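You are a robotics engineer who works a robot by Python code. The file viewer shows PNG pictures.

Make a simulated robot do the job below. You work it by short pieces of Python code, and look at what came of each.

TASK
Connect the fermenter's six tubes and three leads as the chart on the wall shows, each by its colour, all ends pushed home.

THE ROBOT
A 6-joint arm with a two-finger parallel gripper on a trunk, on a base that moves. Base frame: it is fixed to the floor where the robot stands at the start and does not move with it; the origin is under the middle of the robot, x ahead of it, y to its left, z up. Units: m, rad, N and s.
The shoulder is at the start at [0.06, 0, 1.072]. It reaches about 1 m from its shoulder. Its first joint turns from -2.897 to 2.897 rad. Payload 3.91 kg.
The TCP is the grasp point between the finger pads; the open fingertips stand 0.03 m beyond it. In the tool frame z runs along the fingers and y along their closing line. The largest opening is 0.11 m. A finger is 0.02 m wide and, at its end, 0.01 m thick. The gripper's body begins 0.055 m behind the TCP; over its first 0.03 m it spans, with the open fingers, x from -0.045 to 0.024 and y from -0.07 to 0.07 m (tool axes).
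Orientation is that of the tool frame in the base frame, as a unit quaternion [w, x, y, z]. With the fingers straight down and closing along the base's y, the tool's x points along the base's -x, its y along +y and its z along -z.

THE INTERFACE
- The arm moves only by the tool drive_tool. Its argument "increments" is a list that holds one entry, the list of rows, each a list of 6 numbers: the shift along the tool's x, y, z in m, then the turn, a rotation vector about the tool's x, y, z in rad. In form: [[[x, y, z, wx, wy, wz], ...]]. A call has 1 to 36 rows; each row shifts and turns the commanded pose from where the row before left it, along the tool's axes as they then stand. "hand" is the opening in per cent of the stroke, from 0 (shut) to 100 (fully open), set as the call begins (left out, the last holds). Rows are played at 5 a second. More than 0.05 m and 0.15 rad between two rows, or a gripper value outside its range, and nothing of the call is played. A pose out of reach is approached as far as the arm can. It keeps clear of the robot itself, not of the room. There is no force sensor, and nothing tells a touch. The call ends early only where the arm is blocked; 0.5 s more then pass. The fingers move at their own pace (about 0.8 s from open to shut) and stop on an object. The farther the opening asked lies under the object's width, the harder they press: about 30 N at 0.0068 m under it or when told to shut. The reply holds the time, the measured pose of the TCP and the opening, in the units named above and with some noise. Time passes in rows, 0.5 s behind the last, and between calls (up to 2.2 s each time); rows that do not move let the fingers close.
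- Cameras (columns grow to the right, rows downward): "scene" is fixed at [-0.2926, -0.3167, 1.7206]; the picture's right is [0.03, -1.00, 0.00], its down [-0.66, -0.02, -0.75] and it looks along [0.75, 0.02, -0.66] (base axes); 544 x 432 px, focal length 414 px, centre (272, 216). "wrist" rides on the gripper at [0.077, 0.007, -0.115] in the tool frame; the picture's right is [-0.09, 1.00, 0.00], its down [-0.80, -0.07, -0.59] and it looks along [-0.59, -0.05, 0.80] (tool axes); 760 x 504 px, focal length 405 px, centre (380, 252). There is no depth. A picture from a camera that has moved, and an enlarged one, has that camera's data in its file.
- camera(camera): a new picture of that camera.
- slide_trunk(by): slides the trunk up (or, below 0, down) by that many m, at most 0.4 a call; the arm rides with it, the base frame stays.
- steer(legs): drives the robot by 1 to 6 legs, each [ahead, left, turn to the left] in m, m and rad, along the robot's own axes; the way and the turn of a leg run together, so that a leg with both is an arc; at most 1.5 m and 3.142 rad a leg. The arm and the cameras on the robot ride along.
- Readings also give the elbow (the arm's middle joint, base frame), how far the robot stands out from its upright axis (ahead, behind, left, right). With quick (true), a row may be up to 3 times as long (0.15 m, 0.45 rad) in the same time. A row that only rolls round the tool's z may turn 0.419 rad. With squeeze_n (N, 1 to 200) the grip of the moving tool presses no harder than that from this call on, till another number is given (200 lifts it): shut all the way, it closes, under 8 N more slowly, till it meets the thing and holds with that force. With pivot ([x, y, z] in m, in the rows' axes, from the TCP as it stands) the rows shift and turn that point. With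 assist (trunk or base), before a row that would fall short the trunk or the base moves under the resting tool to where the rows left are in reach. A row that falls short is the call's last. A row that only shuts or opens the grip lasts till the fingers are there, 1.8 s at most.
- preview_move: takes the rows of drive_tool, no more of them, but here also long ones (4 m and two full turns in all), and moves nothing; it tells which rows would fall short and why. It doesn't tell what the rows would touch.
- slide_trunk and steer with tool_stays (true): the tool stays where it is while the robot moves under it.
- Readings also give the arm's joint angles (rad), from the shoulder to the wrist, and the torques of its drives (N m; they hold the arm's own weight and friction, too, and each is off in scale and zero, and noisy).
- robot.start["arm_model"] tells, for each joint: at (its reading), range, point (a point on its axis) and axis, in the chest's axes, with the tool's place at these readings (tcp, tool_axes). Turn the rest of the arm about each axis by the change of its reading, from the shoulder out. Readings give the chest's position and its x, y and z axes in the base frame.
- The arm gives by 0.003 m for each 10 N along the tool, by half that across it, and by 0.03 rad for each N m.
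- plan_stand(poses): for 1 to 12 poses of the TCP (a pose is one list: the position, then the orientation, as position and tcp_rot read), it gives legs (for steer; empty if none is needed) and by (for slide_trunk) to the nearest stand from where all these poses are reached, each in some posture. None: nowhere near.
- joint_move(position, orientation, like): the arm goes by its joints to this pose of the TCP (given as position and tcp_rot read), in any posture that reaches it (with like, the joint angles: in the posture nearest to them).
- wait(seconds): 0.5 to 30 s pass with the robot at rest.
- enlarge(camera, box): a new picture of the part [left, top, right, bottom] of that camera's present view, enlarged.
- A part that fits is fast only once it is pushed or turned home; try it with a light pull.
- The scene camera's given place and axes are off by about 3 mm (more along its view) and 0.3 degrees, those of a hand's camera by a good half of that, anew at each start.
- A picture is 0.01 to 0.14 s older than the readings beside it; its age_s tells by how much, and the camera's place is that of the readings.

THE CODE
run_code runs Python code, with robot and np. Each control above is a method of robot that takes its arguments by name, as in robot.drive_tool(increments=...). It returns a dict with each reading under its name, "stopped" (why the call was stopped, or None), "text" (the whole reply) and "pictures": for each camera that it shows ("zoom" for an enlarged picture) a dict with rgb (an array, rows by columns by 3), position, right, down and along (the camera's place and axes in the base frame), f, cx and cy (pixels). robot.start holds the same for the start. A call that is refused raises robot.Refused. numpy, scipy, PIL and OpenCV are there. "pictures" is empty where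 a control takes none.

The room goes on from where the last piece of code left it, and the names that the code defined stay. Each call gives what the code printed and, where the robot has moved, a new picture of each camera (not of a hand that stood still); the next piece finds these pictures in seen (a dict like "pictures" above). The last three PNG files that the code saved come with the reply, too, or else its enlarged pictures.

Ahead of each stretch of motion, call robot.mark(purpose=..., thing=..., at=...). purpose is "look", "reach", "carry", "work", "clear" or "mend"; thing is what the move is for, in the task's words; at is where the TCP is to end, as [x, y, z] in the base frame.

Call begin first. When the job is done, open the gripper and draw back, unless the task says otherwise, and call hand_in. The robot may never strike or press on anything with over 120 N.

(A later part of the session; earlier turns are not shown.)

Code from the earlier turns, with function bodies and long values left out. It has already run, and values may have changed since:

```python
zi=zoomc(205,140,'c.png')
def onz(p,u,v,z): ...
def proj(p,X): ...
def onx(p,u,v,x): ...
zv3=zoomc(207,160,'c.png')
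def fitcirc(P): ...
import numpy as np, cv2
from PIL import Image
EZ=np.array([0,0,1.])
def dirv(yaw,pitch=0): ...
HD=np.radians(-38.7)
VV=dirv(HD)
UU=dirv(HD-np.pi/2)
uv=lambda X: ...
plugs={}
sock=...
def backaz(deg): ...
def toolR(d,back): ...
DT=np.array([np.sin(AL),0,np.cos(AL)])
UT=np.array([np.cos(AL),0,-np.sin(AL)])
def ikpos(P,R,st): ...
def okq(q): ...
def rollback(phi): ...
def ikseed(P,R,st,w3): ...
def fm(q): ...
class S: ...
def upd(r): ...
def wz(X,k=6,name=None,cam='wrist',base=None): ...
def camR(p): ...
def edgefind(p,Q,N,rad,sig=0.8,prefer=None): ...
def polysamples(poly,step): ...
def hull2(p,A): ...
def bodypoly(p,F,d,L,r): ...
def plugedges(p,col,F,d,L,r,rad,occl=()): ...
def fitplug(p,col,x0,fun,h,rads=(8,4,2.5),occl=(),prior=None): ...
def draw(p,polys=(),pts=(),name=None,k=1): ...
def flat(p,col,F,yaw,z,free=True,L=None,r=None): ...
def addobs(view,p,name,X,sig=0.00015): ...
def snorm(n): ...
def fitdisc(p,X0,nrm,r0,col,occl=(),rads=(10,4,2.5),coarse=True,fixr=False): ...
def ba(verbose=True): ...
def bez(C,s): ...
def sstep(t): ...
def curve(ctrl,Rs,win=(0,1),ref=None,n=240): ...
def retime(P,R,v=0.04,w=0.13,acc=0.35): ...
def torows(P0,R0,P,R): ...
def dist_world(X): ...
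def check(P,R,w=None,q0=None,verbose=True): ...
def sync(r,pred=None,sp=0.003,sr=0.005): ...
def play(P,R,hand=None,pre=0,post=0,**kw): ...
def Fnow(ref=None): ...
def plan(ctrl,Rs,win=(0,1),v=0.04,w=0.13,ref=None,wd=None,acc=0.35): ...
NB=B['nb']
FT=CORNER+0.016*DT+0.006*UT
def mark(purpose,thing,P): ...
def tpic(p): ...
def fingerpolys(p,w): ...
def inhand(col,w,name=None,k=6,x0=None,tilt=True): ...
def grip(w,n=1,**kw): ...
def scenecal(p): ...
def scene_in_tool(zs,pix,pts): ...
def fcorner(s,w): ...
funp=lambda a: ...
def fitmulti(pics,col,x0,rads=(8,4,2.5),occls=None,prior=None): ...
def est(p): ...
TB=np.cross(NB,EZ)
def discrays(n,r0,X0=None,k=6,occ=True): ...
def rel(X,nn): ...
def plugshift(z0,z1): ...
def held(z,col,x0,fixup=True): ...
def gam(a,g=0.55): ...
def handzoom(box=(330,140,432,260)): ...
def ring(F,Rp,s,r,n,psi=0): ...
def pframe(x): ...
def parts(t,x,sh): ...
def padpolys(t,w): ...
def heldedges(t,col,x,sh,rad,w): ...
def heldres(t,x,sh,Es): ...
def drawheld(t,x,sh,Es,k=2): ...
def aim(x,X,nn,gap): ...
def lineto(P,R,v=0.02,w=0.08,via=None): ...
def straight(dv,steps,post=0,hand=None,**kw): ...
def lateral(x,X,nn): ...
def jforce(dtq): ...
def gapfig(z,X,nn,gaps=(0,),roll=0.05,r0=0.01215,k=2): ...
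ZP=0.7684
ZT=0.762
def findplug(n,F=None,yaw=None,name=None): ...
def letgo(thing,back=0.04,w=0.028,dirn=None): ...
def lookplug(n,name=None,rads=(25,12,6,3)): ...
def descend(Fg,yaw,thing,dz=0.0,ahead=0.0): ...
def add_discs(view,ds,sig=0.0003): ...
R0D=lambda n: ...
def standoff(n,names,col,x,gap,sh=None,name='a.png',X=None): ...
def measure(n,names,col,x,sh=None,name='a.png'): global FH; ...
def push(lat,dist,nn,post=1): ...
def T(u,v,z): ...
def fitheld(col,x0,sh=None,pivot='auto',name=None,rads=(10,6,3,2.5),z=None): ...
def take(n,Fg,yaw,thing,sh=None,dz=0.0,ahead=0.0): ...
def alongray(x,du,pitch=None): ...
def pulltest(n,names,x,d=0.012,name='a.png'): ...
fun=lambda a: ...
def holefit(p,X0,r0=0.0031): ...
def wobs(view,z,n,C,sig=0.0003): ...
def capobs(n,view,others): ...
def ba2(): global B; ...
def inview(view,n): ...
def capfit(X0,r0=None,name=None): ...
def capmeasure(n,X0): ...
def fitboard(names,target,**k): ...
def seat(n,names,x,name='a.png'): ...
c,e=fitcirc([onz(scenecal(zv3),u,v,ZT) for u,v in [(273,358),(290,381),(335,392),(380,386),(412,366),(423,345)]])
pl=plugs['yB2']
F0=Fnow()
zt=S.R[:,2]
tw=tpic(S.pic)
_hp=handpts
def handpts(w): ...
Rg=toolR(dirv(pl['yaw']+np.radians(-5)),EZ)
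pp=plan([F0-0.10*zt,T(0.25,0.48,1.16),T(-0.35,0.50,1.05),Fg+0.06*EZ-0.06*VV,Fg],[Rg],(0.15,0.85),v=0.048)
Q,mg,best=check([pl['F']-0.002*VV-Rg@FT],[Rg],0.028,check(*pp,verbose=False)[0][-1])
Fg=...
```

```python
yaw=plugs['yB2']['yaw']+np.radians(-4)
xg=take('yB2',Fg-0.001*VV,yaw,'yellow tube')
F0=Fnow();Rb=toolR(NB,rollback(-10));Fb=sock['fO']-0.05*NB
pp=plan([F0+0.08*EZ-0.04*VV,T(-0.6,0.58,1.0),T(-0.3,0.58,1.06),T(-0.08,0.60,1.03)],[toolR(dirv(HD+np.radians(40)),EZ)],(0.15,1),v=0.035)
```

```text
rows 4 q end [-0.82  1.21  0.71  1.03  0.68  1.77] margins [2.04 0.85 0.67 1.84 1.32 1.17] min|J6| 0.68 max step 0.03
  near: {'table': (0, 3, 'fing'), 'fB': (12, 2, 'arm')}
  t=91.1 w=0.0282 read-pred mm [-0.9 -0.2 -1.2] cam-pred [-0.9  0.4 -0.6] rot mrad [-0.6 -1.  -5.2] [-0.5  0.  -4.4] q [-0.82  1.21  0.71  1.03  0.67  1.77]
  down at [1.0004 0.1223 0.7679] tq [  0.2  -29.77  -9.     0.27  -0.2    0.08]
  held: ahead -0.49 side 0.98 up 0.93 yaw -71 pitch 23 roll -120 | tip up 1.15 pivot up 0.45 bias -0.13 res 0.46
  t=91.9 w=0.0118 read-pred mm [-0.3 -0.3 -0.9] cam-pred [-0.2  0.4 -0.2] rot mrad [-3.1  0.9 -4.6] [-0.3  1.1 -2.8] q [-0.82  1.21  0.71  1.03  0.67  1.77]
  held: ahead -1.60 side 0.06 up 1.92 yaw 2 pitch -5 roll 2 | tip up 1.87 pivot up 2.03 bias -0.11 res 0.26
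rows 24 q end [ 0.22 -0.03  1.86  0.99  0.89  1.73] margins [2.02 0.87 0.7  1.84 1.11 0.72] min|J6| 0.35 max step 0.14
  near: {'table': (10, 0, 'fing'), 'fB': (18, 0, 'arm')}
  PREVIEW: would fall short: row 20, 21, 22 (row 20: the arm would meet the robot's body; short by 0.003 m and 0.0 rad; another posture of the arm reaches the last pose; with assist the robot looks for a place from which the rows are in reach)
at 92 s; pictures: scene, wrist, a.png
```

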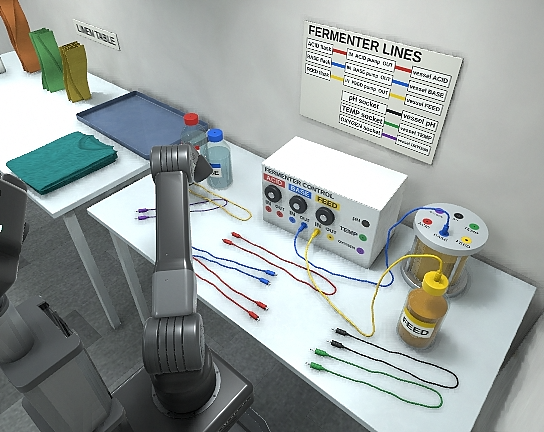

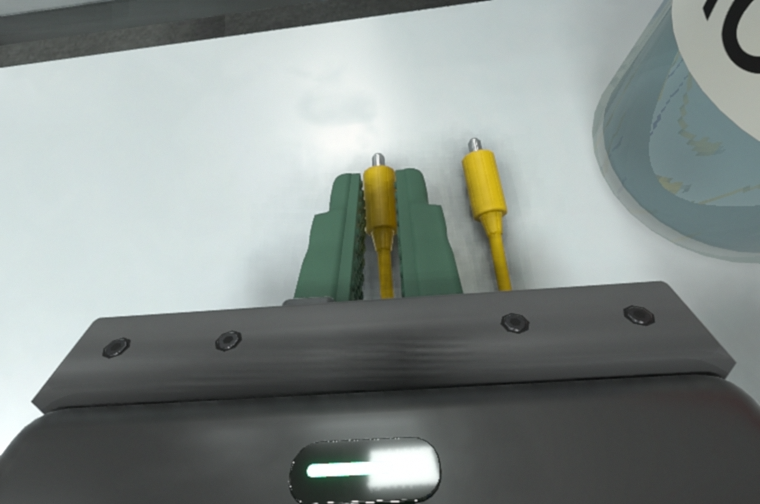

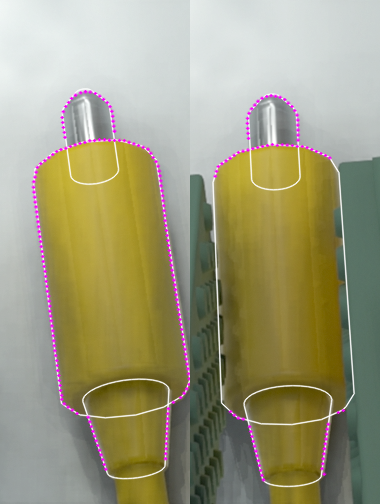

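```python
pp=plan([F0+0.08*EZ-0.04*VV,T(-0.6,0.60,0.98),T(-0.3,0.62,1.03),T(-0.05,0.66,0.98)],[toolR(dirv(HD+np.radians(35)),EZ)],(0.15,1),v=0.033)
t=robot.preview_move(increments=[torows(S.P,S.R,*pp)])['text']
if t=='every row is in reach':
    mark('carry','yellow tube',sock['fO']-Rb@FT);r=play(*pp)
    zs=wz(T(-0.5,0.68,0.77),2.5,'a.png','scene')
```

```text
rows 26 q end [0.26 0.18 1.82 1.12 0.77 1.57] margins [2.03 0.87 0.7  1.74 1.23 0.88] min|J6| 0.32 max step 0.10
  near: {'table': (10, 0, 'fing'), 'fB': (17, 0, 'arm')}
  t=98.1 w=0.0118 read-pred mm [1.4 1.  0.6] cam-pred [0.7 0.5 2.5] rot mrad [-5.  6.  1.] [-5.   4.6  1.4] q [0.25 0.18 1.81 1.1  0.76 1.59]
at 98 s; pictures: scene, wrist, a.png
```

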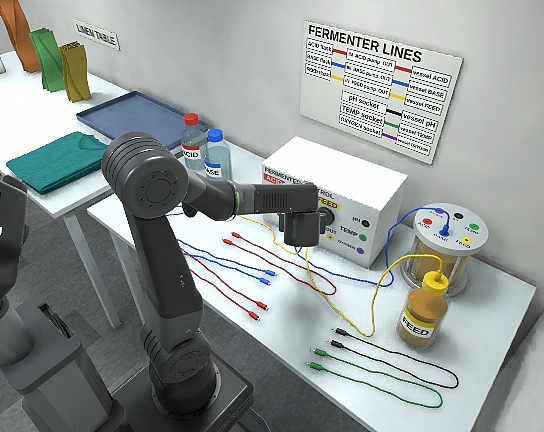

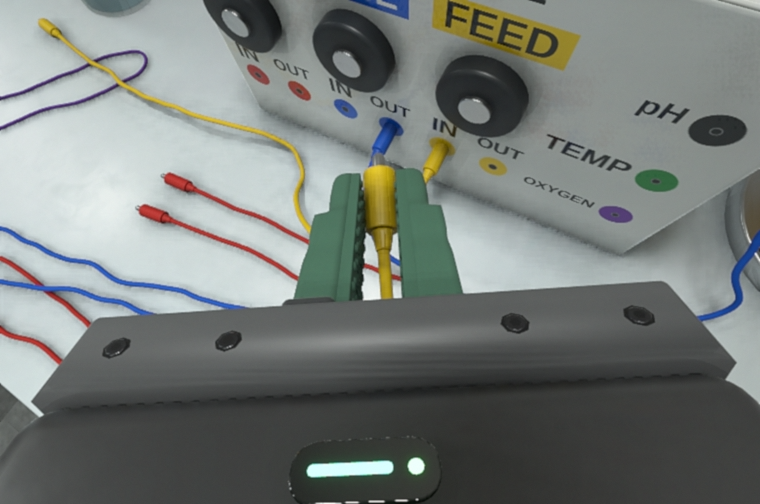

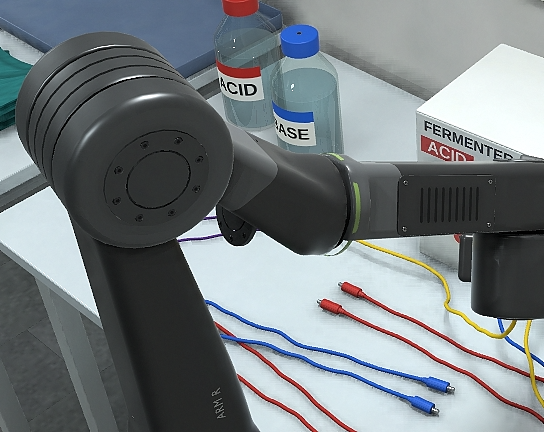

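```python
def flatuv(p,a,b):
    A=onz(p,*a,ZP);B_=onz(p,*b,ZP);y=np.arctan2(*(A-B_)[[1,0]]);print('uv',uv(A),'yaw %.1f (table %.1f)'%(np.degrees(y),np.degrees(y-HD)));return A,y
A,y=flatuv(est(S.pic),(43,21),(56,32))
Q,mg,best=check([A-toolR(dirv(y),EZ)@FT],[toolR(dirv(y),EZ)],0.028,np.array([-0.7,1.1,1.0,1.0,0.7,1.6]))
F0=Fnow()
pp=plan([F0-0.05*EZ+0.02*UU,Fb-0.05*NB+0.02*EZ,Fb],[Rb],(0,0.9),v=0.03,w=0.11)
```

```text
uv [-0.6041  0.7234] yaw 42.6 (table 81.3)
rows 1 q end [-0.67  1.08  1.01  1.22  0.63  1.5 ] margins [2.19 0.98 0.98 1.64 1.37 1.5 ] min|J6| 0.63 max step 0.22
  near: {'table': (0, 0, 'fing'), 'fB': (7, 0, 'body')}
rows 9 q end [0.28 0.61 1.89 2.15 0.48 0.86] margins [2.56 1.45 0.71 0.71 1.27 1.44] min|J6| 0.48 max step 0.22
  near: {'pumps': (47, 8, 'fing')}
at 98 s; pictures: scene, wrist
```

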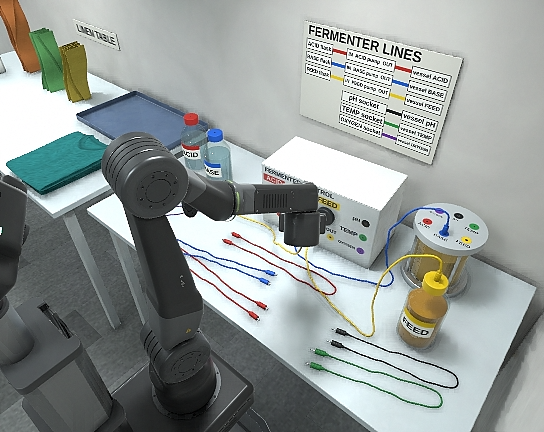

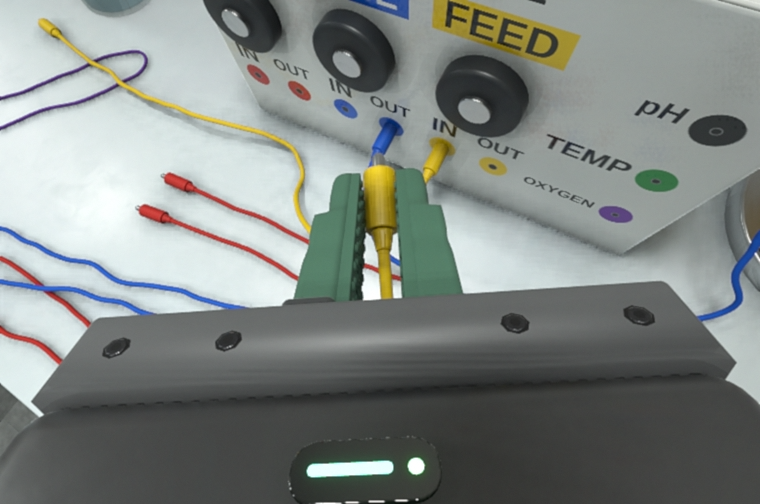

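```python
r=play(*pp)
xh,X,lat,gap=measure('fO',['fO','OX','TE','bI'],'yellow',fitheld('yellow',xg))
```

```text
t=100.9 w=0.0118 read-pred mm [-0.5 -0.7  0.7] cam-pred [ 0.1 -0.3  1.1] rot mrad [ 5.9 -4.8  1.2] [ 6.1 -3.9  5. ] q [0.28 0.61 1.89 2.12 0.48 0.89]
  held: ahead -1.12 side 0.04 up 1.37 yaw -0 pitch 8 roll -1 | tip up 1.45 pivot up 1.20 bias 0.19 res 0.23
  held: ahead -1.11 side 0.04 up 1.34 yaw -0 pitch 8 roll 0 | tip up 1.42 pivot up 1.17 bias 0.21 res 0.24
numpy/_core/fromnumeric.py:3860: RuntimeWarning: Mean of empty slice.
  return _methods._mean(a, axis=axis, dtype=dtype,
numpy/_core/_methods.py:144: RuntimeWarning: invalid value encountered in scalar divide
  ret = ret.dtype.type(ret / rcount)
Traceback (most recent call last):
  File "code66", line 14, in fitboard
    return _fb2(names,target,**k)
  File "code46", line 8, in fitboard
    with contextlib.redirect_stdout(buf):out=_fb(names,target,r0 or R0D(target))
                                             ~~~^^^^^^^^^^^^^^^^^^^^^^^^^^^^^^^^
  File "code30", line 24, in fitboard
    s=least_squares(g,np.zeros(7),x_scale=1e-3,loss='soft_l1',f_scale=1.0);x=s.x
  File "code30", line 22, in g
    out.append((np.linalg.norm(Y-C,axis=1)-r0-x[6])/0.0001*np.sqrt(20/len(Y)))
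                                                                   ~~^~~~~~~
ZeroDivisionError: division by zero
at 101 s; pictures: scene, wrist, 394_zoom.png, 395_zoom.png, 396_zoom.png
```

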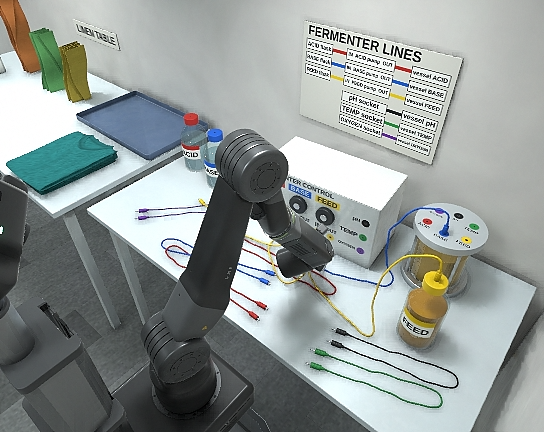

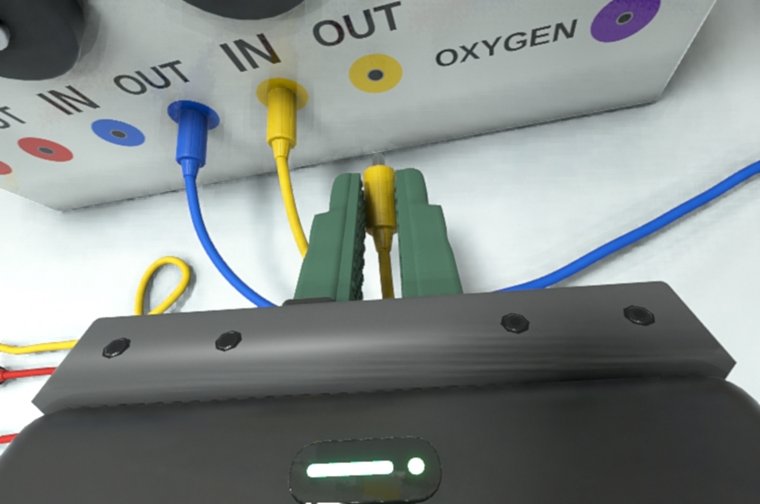

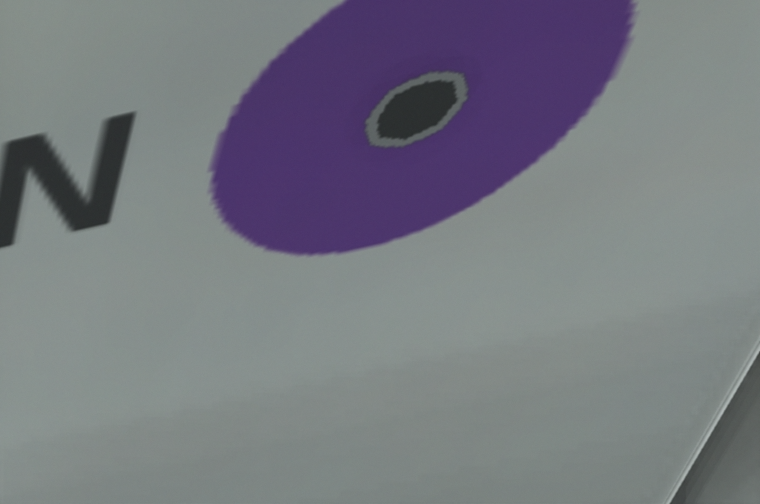

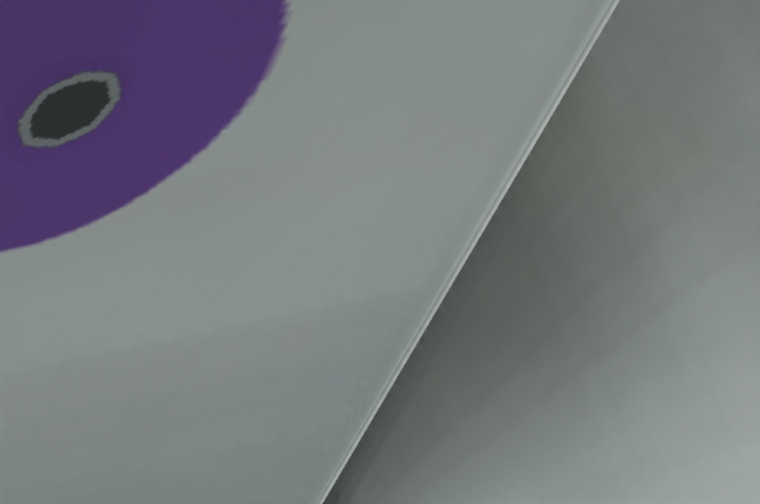

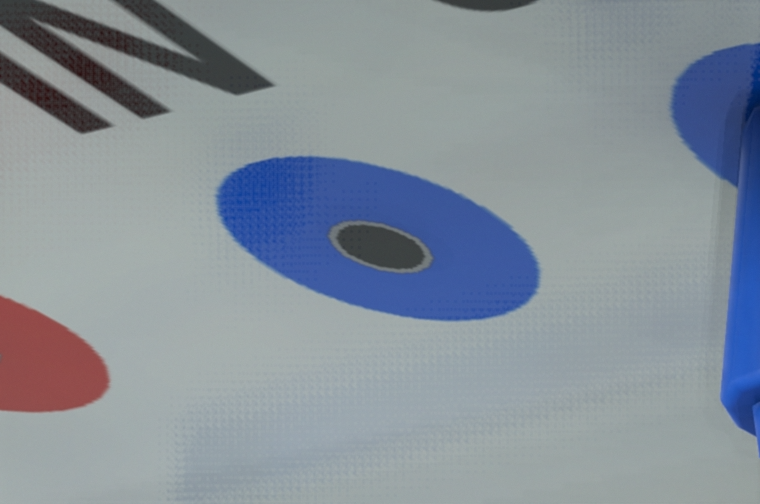

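```python
def visible(names):
    p=est(S.pic);out=[]
    for n in names:
        u,v=proj(p,sock[n])
        if 15<u<745 and 8<v<275:out.append(n)
    return out
_fb3=fitboard
def fitboard(names,target,**k): return _fb3(visible(names),target,**k)
xh,X,lat,gap=measure('fO',['fO','OX','bI','aO'],'yellow',np.array([-0.0011,0,0.0013,0,0.008,0]))
xh=alongray(xh,-0.0003)
xm,X,lat,gap=standoff('fO',['fO','OX','bI','aO'],'yellow',xh,0.0135,X=X)
xh=alongray(xm,-0.0003);lat,gap=lateral(xh,X,NB)
```

```text
held: ahead -1.11 side 0.04 up 1.34 yaw -0 pitch 8 roll -0 | tip up 1.42 pivot up 1.17 bias 0.21 res 0.24
  board shift [-1.39 -0.77  1.68] rot [-2.7  2.8 -3.5] dr -0.068 rms 0.30
  tip off: side 0.97 up -0.37  gap 50.26  tilt 9 mrad tq [  0.38 -16.01  -5.02   0.58   0.81   0.17]
rows 4 q end [0.23 0.65 1.78 2.05 0.41 1.01] margins [2.59 1.41 0.78 0.75 1.54 2.  ] min|J6| 0.41 max step 0.05
  near: {'unit': (18, 3, 'fing'), 'pumps': (26, 3, 'fing')}
  t=102.0 w=0.0118 read-pred mm [ 0.   1.3 -1.7] cam-pred [0.6 1.9 0.5] rot mrad [-3.1 -4.2 -4.5] [-3.8 -5.8 -4. ] q [0.24 0.65 1.79 2.07 0.42 0.98]
  held: ahead -1.16 side 0.04 up 1.39 yaw -0 pitch 4 roll -1 | tip up 1.43 pivot up 1.31 bias 0.00 res 0.18
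  board shift [-1.37 -0.11  1.27] rot [-1.1  5.8  0.9] dr -0.047 rms 0.29
  tip off: side 0.22 up -0.44  gap 13.67  tilt 2 mrad tq [ -0.17 -16.99  -5.54   0.76   0.72   0.01]
at 102 s; pictures: scene, wrist, a.png
```

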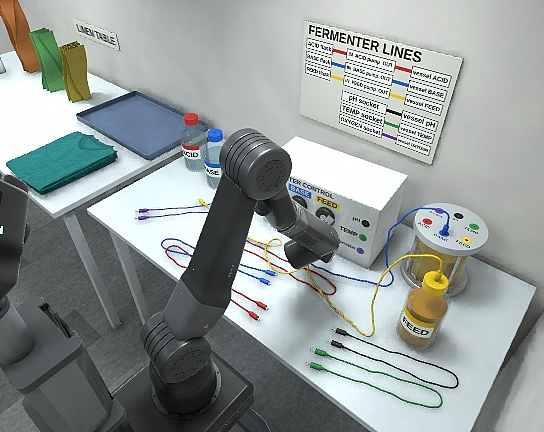

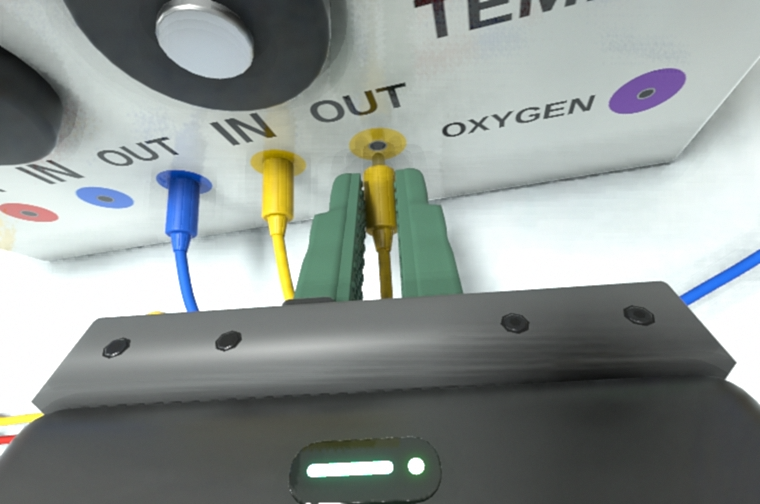

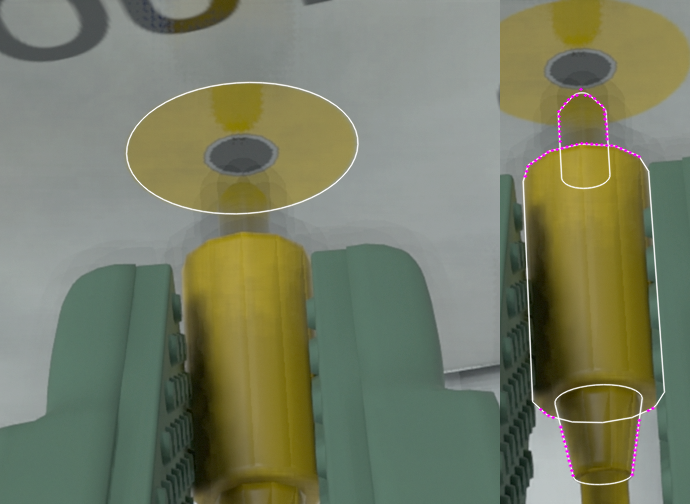

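```python
def seat(n,names,x,name='a.png'):
    nn=snorm(n);f=jforce(S.tq-S.tq0)
    if n in('fA','fB','fF'):
        X1=S.Xcap;v=S.R.T@(X1-S.P)-pframe(x)[0];z=wz(S.P+S.R@pframe(x)[0],5,None,base=est(S.pic));im=gam(z['rgb'],0.7)[90:380]
    else:
        X1,_=fitboard(names,n);v=S.R.T@(X1-S.P)-pframe(x)[0]
        z=wz(X1-0.006*nn,6,None,base=est(S.pic));im=gapfig(z,X1,nn,(0.0005,),0.04,R0D(n),k=2);im=im[:im.shape[0]//2]
    print('  unslipped gap %.2f side %.2f up %.2f | force along %.1f'%(v@DT*1000,v[1]*1000,v@UT*1000,f@nn),f.round(1));S.gap=v@DT
    if name:Image.fromarray(im).save(name)
    return im
def home(n,names,x,lat,gap,thing,over=0.0085,pull=0.003):
    nn=snorm(n);mark('work',thing,S.P+nn*gap);push(lat,gap+over,nn);im=seat(n,names,x)
    if S.gap>(0.002 if n in('fA','fB','fF') else 0.0012):print('NOT FLUSH YET');return False
    mv,im2=pulltest(n,names,x,over+max(S.gap,-0.004)+pull,None);print('  hand moved back %.1f mm'%(mv*1000))
    w=min(im.shape[1],im2.shape[1]);Image.fromarray(np.vstack([im[:,:w],im2[:,:w]])).save('a.png');return mv<0.002
ok=home('fO',['OX','bI','aO'],xh,lat,gap,'yellow tube')
```

```text
t=103.5 w=0.0118 read-pred mm [-6.   3.8 -0.7] cam-pred [-7.   4.7 -0.1] rot mrad [ 5.8 17.  -4.3] [ 6.9 14.1 -2.1] q [0.21 0.66 1.73 1.98 0.37 1.1 ]
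  board shift [-1.13 -1.17  0.52] rot [ 1.8  1.  -1.4] dr -0.052 rms 0.11
  unslipped gap 0.34 side 0.53 up 0.33 | force along 16.8 [13.9 -9.4 -0.1]
  t=104.4 w=0.0118 read-pred mm [10.2 -6.7 -0.8] cam-pred [10.7 -5.2 -2.5] rot mrad [ -8.6 -13.1  -0.3] [ -7.9 -12.   -2.1] q [0.22 0.66 1.75 2.05 0.39 1.02]
  board shift [-0.32 -0.79 -0.62] rot [1.6 0.1 0.6] dr -0.054 rms 0.11
  unslipped gap 0.39 side 0.55 up 0.31 | force along -7.1 [-5.9  4.   1.8]
  hand moved back -0.1 mm
at 104 s; pictures: scene, wrist, a.png
```

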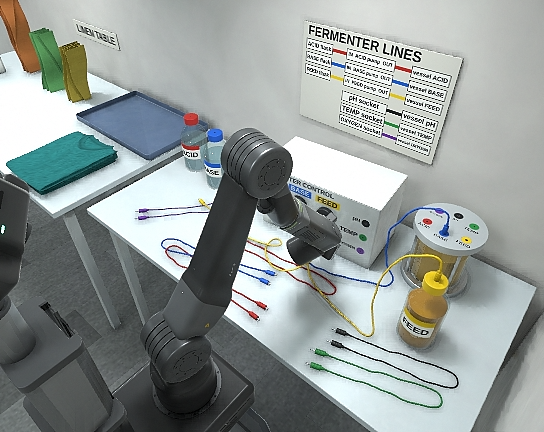

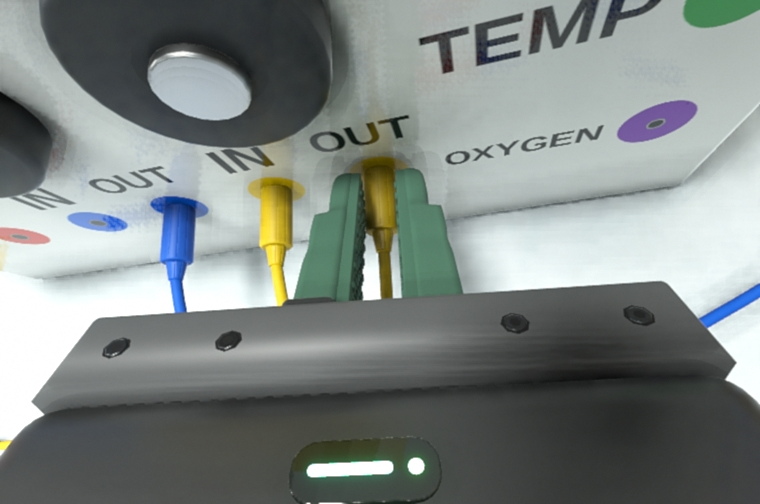

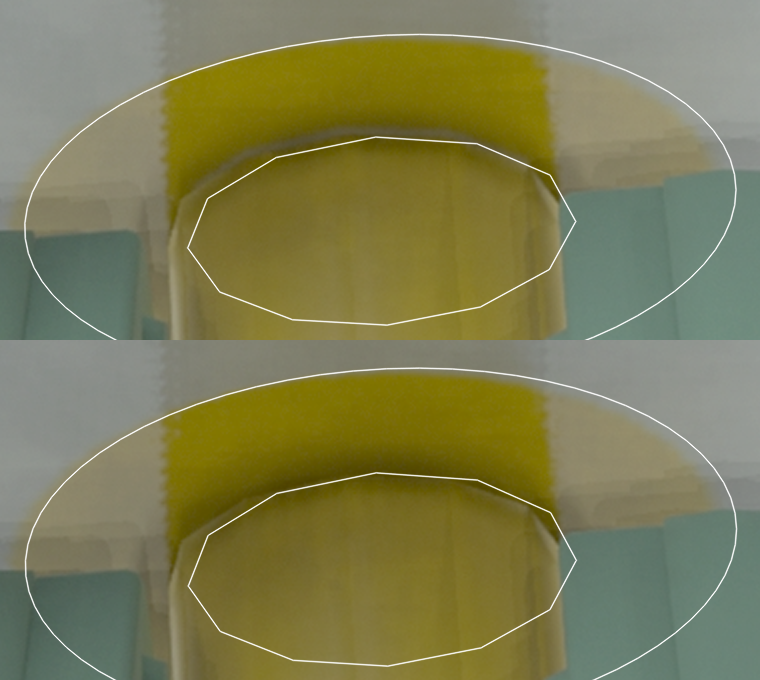

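```python
for n in('OX','TE','pH'):sock[n]=sock[n]+0.001*TB
r=letgo('yellow tube')
zs=wz(T(-0.55,0.70,0.77),4,'a.png','scene');zs2=wz(T(-0.2,0.66,0.77),3.5,'b.png','scene')
```

```text
t=106.1 w=0.0281 read-pred mm [-3.9  0.6  1.7] cam-pred [-3.7  2.1  1.5] rot mrad [ 0.5 -0.6 -0.8] [ 1.3 -0.   0.5] q [0.24 0.56 1.83 1.96 0.4  1.1 ]
at 106 s; pictures: scene, wrist, a.png, b.png
```

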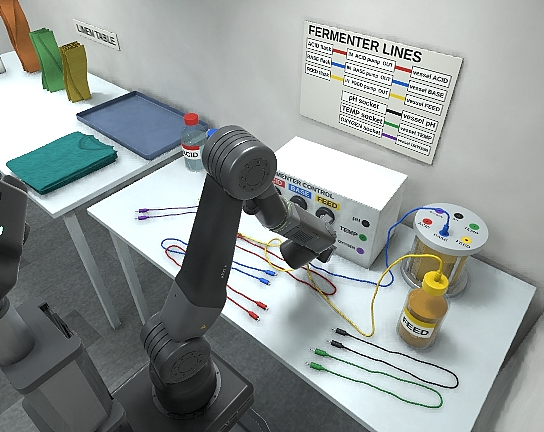

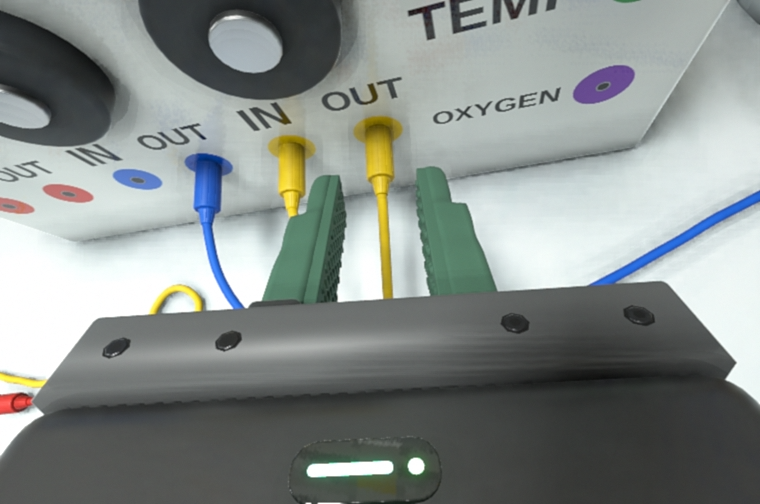

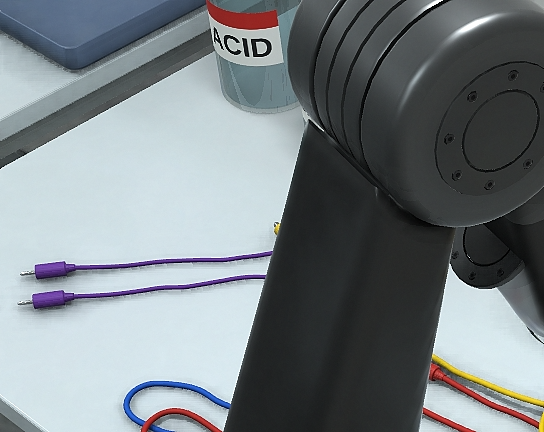

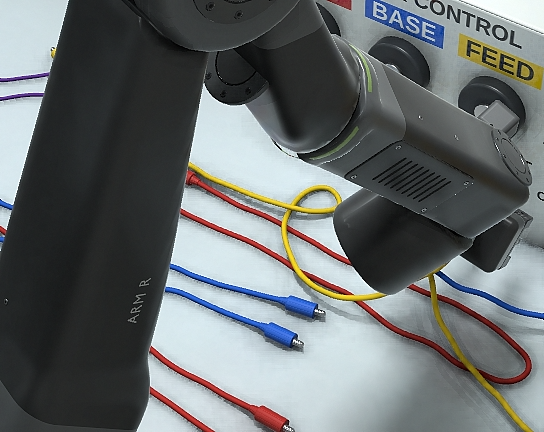

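```python
tip=onz(scenecal(zs),276,225,ZP);print(uv(tip))
pl=plugs['yB1'];pl['yaw']=HD+np.radians(72);pl['F']=tip-0.009*dirv(pl['yaw'])
Rg=toolR(dirv(pl['yaw']),EZ);Fg=pl['F']+0.05*EZ-0.015*dirv(pl['yaw']);F0=Fnow();zt=S.R[:,2]
pp=plan([F0-0.05*zt+0.04*EZ,T(-0.2,0.65,0.95),T(-0.42,0.65,0.92),Fg+0.04*EZ+0.03*UU,Fg],[Rg],(0.08,0.85),v=0.04,w=0.12)
```

```text
[-0.539   0.6883]
rows 16 q end [-0.62  0.83  1.38  1.42  0.52  1.34] margins [2.25 1.23 0.75 0.95 1.46 1.55] min|J6| 0.35 max step 0.12
  near: {'unit': (45, 0, 'fing'), 'pumps': (27, 0, 'fing')}
at 106 s; pictures: scene, wrist
```

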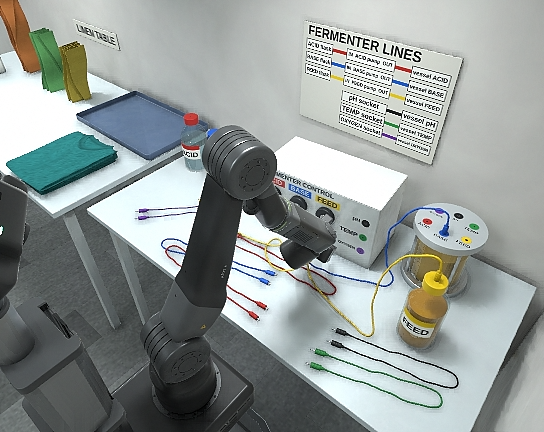

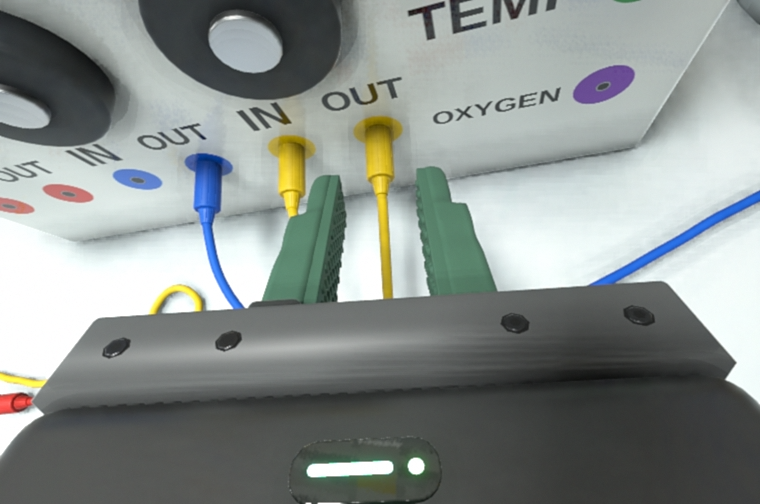

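```python
mark('reach','yellow tube',pl['F']-Rg@FT);r=play(*pp)
zq=wz(pl['F']-0.012*dirv(pl['yaw']),3.5,'a.png',base=est(S.pic))
```

```text
t=110.3 w=0.0281 read-pred mm [-1.6 -0.5  0.1] cam-pred [-3.3  0.8  0.5] rot mrad [ 2.5 -0.2 -1.6] [ 2.4  1.7 -1.1] q [-0.61  0.82  1.39  1.42  0.52  1.34]
at 110 s; pictures: scene, wrist, a.png
```

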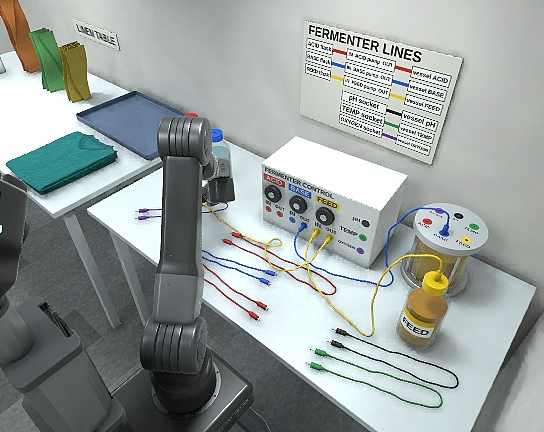

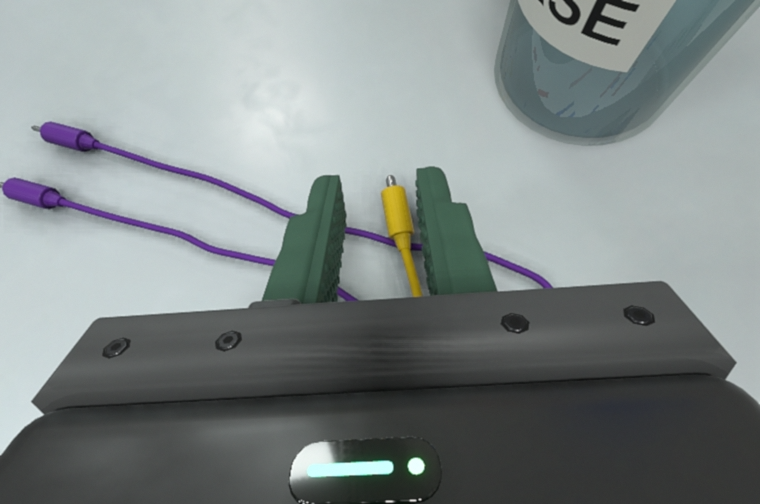

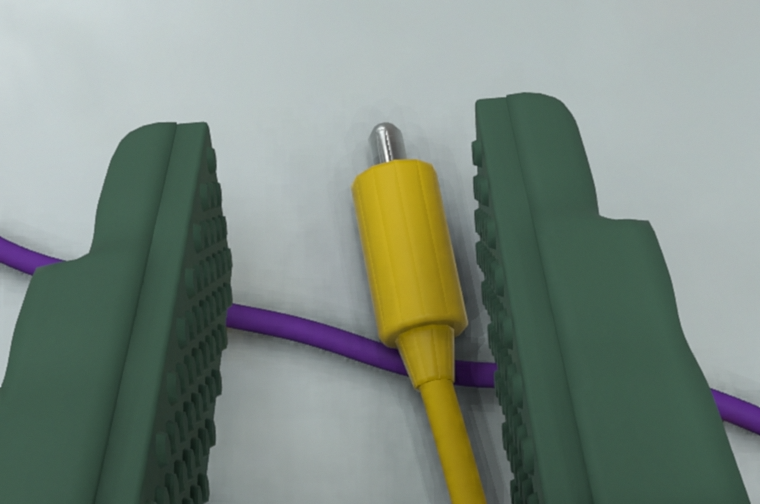

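```python
A,y=flatuv(est(zq),(394,178),(424,325));pl['F'],pl['yaw']=A,y
Fg,yg=lookplug('yB1',None,(12,6,3))
xg=take('yB1',Fg,yg,'yellow tube')
```

```text
uv [-0.5295  0.6885] yaw 40.1 (table 78.8)
yB1 wrist-scene [-0.5 -0.1] 0.6 fit 0.80 n 202 L,r [25.43  6.68]
rows 5 q end [-0.59  0.96  1.28  1.42  0.63  1.23] margins [2.25 1.1  1.24 1.43 1.37 1.69] min|J6| 0.53 max step 0.06
  near: {'table': (0, 4, 'fing'), 'unit': (48, 4, 'arm'), 'pumps': (48, 4, 'arm')}
  t=111.6 w=0.0281 read-pred mm [0.1 1.9 1. ] cam-pred [0.3 2.1 1.1] rot mrad [-0.2  1.   6.7] [ 1.6 -1.5  5.9] q [-0.59  0.96  1.28  1.41  0.64  1.24]
  down at [ 0.868  -0.016   0.7691] tq [ -0.03 -24.77  -6.74   0.56   0.26   0.1 ]
  held: ahead -1.13 side 0.79 up 0.81 yaw 29 pitch 19 roll -114 | tip up 0.99 pivot up 0.41 bias 0.35 res 0.50
  t=112.4 w=0.0122 read-pred mm [-0.   0.7  0.5] cam-pred [0.1 0.8 0.6] rot mrad [0.2 1.5 1.1] [ 0.9 -0.3  1.8] q [-0.59  0.96  1.28  1.41  0.64  1.24]
  held: ahead -1.48 side 0.39 up 1.17 yaw 17 pitch 15 roll -132 | tip up 1.31 pivot up 0.85 bias 0.29 res 0.42
at 112 s; pictures: scene, wrist, a.png
```

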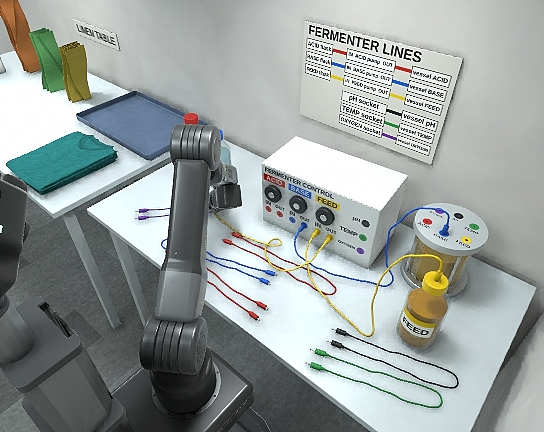

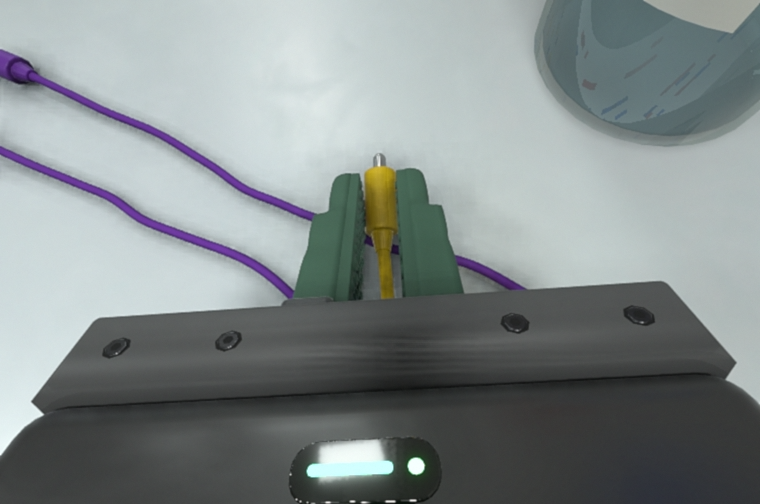

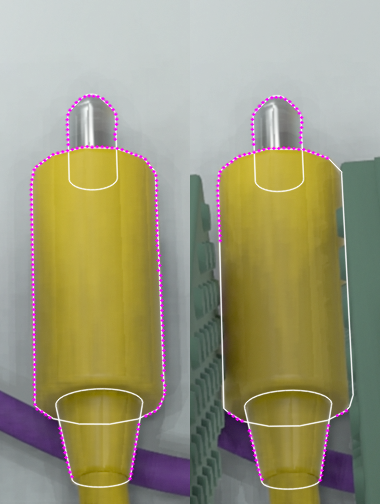

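```python
F0=Fnow();Rv=toolR(-EZ,backaz(-68));Fv=sock['vF']+0.05*EZ
pp=plan([F0+0.14*EZ-0.03*VV,T(-0.3,0.60,1.05),T(0.05,0.68,1.13),T(0.27,0.80,1.16),Fv+0.07*EZ,Fv],[Rv],(0.1,0.85),v=0.04)
def low(pp,c):
    F=pp[0]+pp[1]@FT;print([(tuple(uv(f).round(2)),round(f[2],2)) for f in F[::c]].__repr__().replace('np.float64',''))
low(pp,3)
```

```text
rows 29 q end [ 0.56  0.93  0.46  0.49  1.39 -0.94] margins [2.26 1.13 0.39 1.47 0.43 1.57] min|J6| 0.63 max step 0.15
  near: {'table': (15, 0, 'fing')}
[(((-0.53), (0.68)), (0.78)), (((-0.48), (0.66)), (0.87)), (((-0.39), (0.65)), (0.94)), (((-0.28), (0.66)), (1.0)), (((-0.17), (0.67)), (1.04)), (((-0.06), (0.7)), (1.08)), (((0.06), (0.73)), (1.1)), (((0.17), (0.78)), (1.11)), (((0.27), (0.83)), (1.09)), (((0.32), (0.88)), (1.02))]
at 112 s; pictures: scene, wrist
```

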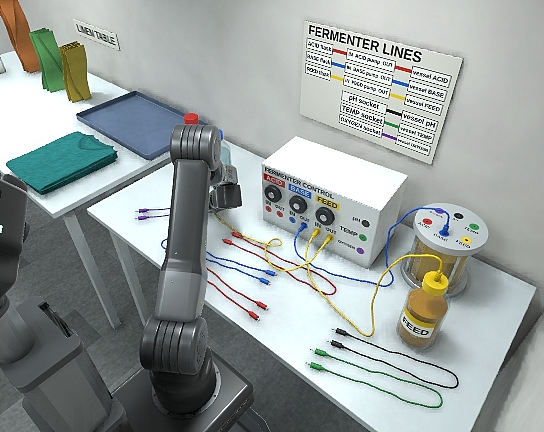

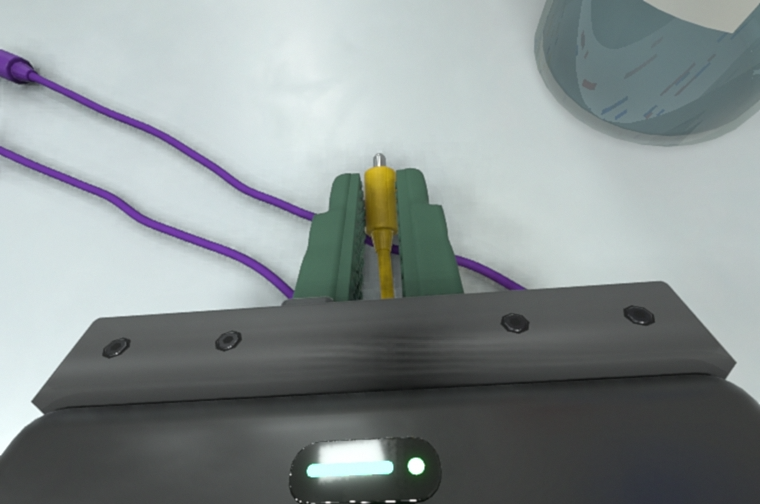

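```python
mark('carry','yellow tube',sock['vF']-Rv@FT);r=play(*pp)
xh=fitheld('yellow',xg);Image.fromarray(S.him).save('a.png');zs=wz(T(0.1,0.75,0.88),2,'b.png','scene')
```

```text
t=119.3 w=0.0122 read-pred mm [-1.4  0.9 -0.3] cam-pred [-1.8  1.4  0.2] rot mrad [-3.2  1.7  2.1] [-3.6 -0.8  3.6] q [ 0.56  0.93  0.46  0.49  1.38 -0.95]
  held: ahead -1.33 side 0.41 up 1.02 yaw 20 pitch 19 roll -57 | tip up 1.20 pivot up 0.61 bias -0.25 res 0.31
at 119 s; pictures: scene, wrist, a.png, b.png
```

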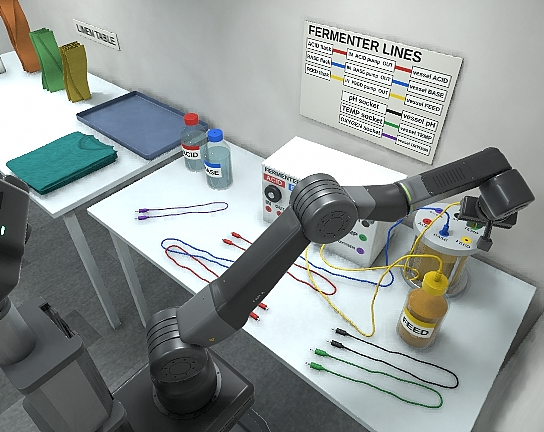

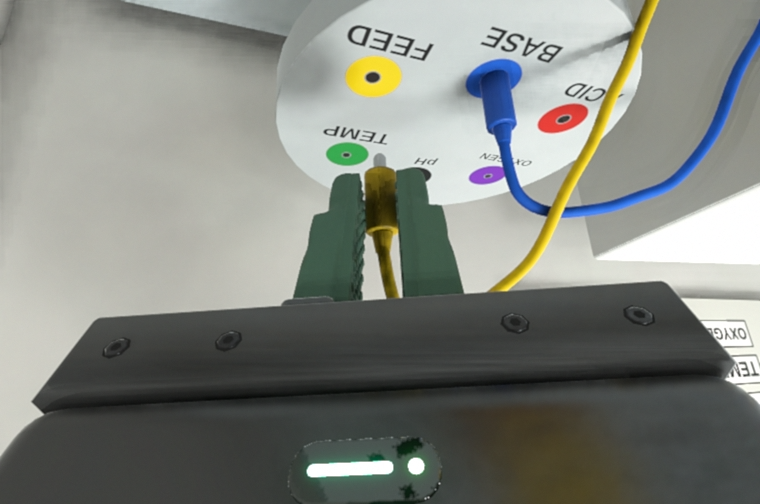

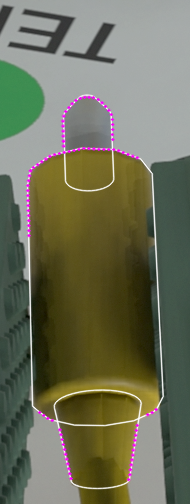

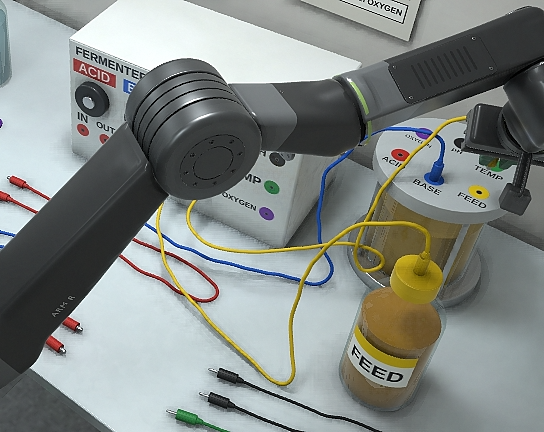

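```python
VN=['vF','vA','vT','vO'];FH=pframe(xh)[0]
X,_=fitboard(VN,'vF');xh=alongray(xh,-0.0003)
xm,X,lat,gap=standoff('vF',['vF','vA','vT'],'yellow',xh,0.0135,X=X)
xh=alongray(xm,-0.0003);lat,gap=lateral(xh,X,-EZ)
```

```text
board shift [-0.22  0.33  0.25] rot [-2.9 -4.3 -1. ] dr -0.015 rms 0.17
rows 4 q end [ 0.56  0.92  0.58  0.51  1.26 -1.01] margins [2.31 1.14 0.46 2.35 0.65 1.99] min|J6| 1.26 max step 0.05
  near: {'vessel': (17, 3, 'fing')}
  t=120.6 w=0.0122 read-pred mm [ 1.1 -1.   0.7] cam-pred [-0.6  0.   0.3] rot mrad [ 6.4 -0.5 -0.6] [ 7.2 -1.3  0.9] q [ 0.56  0.93  0.56  0.52  1.28 -1.01]
  held: ahead -1.34 side 0.39 up 1.06 yaw 19 pitch 22 roll -72 | tip up 1.28 pivot up 0.59 bias -0.30 res 0.33
Traceback (most recent call last):
  File "code66", line 14, in fitboard
    return _fb2(names,target,**k)
  File "code46", line 8, in fitboard
    with contextlib.redirect_stdout(buf):out=_fb(names,target,r0 or R0D(target))
                                             ~~~^^^^^^^^^^^^^^^^^^^^^^^^^^^^^^^^
  File "code30", line 24, in fitboard
    s=least_squares(g,np.zeros(7),x_scale=1e-3,loss='soft_l1',f_scale=1.0);x=s.x
  File "code30", line 22, in g
    out.append((np.linalg.norm(Y-C,axis=1)-r0-x[6])/0.0001*np.sqrt(20/len(Y)))
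                                                                   ~~^~~~~~~
ZeroDivisionError: division by zero
at 121 s; pictures: scene, wrist, 465_zoom.png, 466_zoom.png, 467_zoom.png
```

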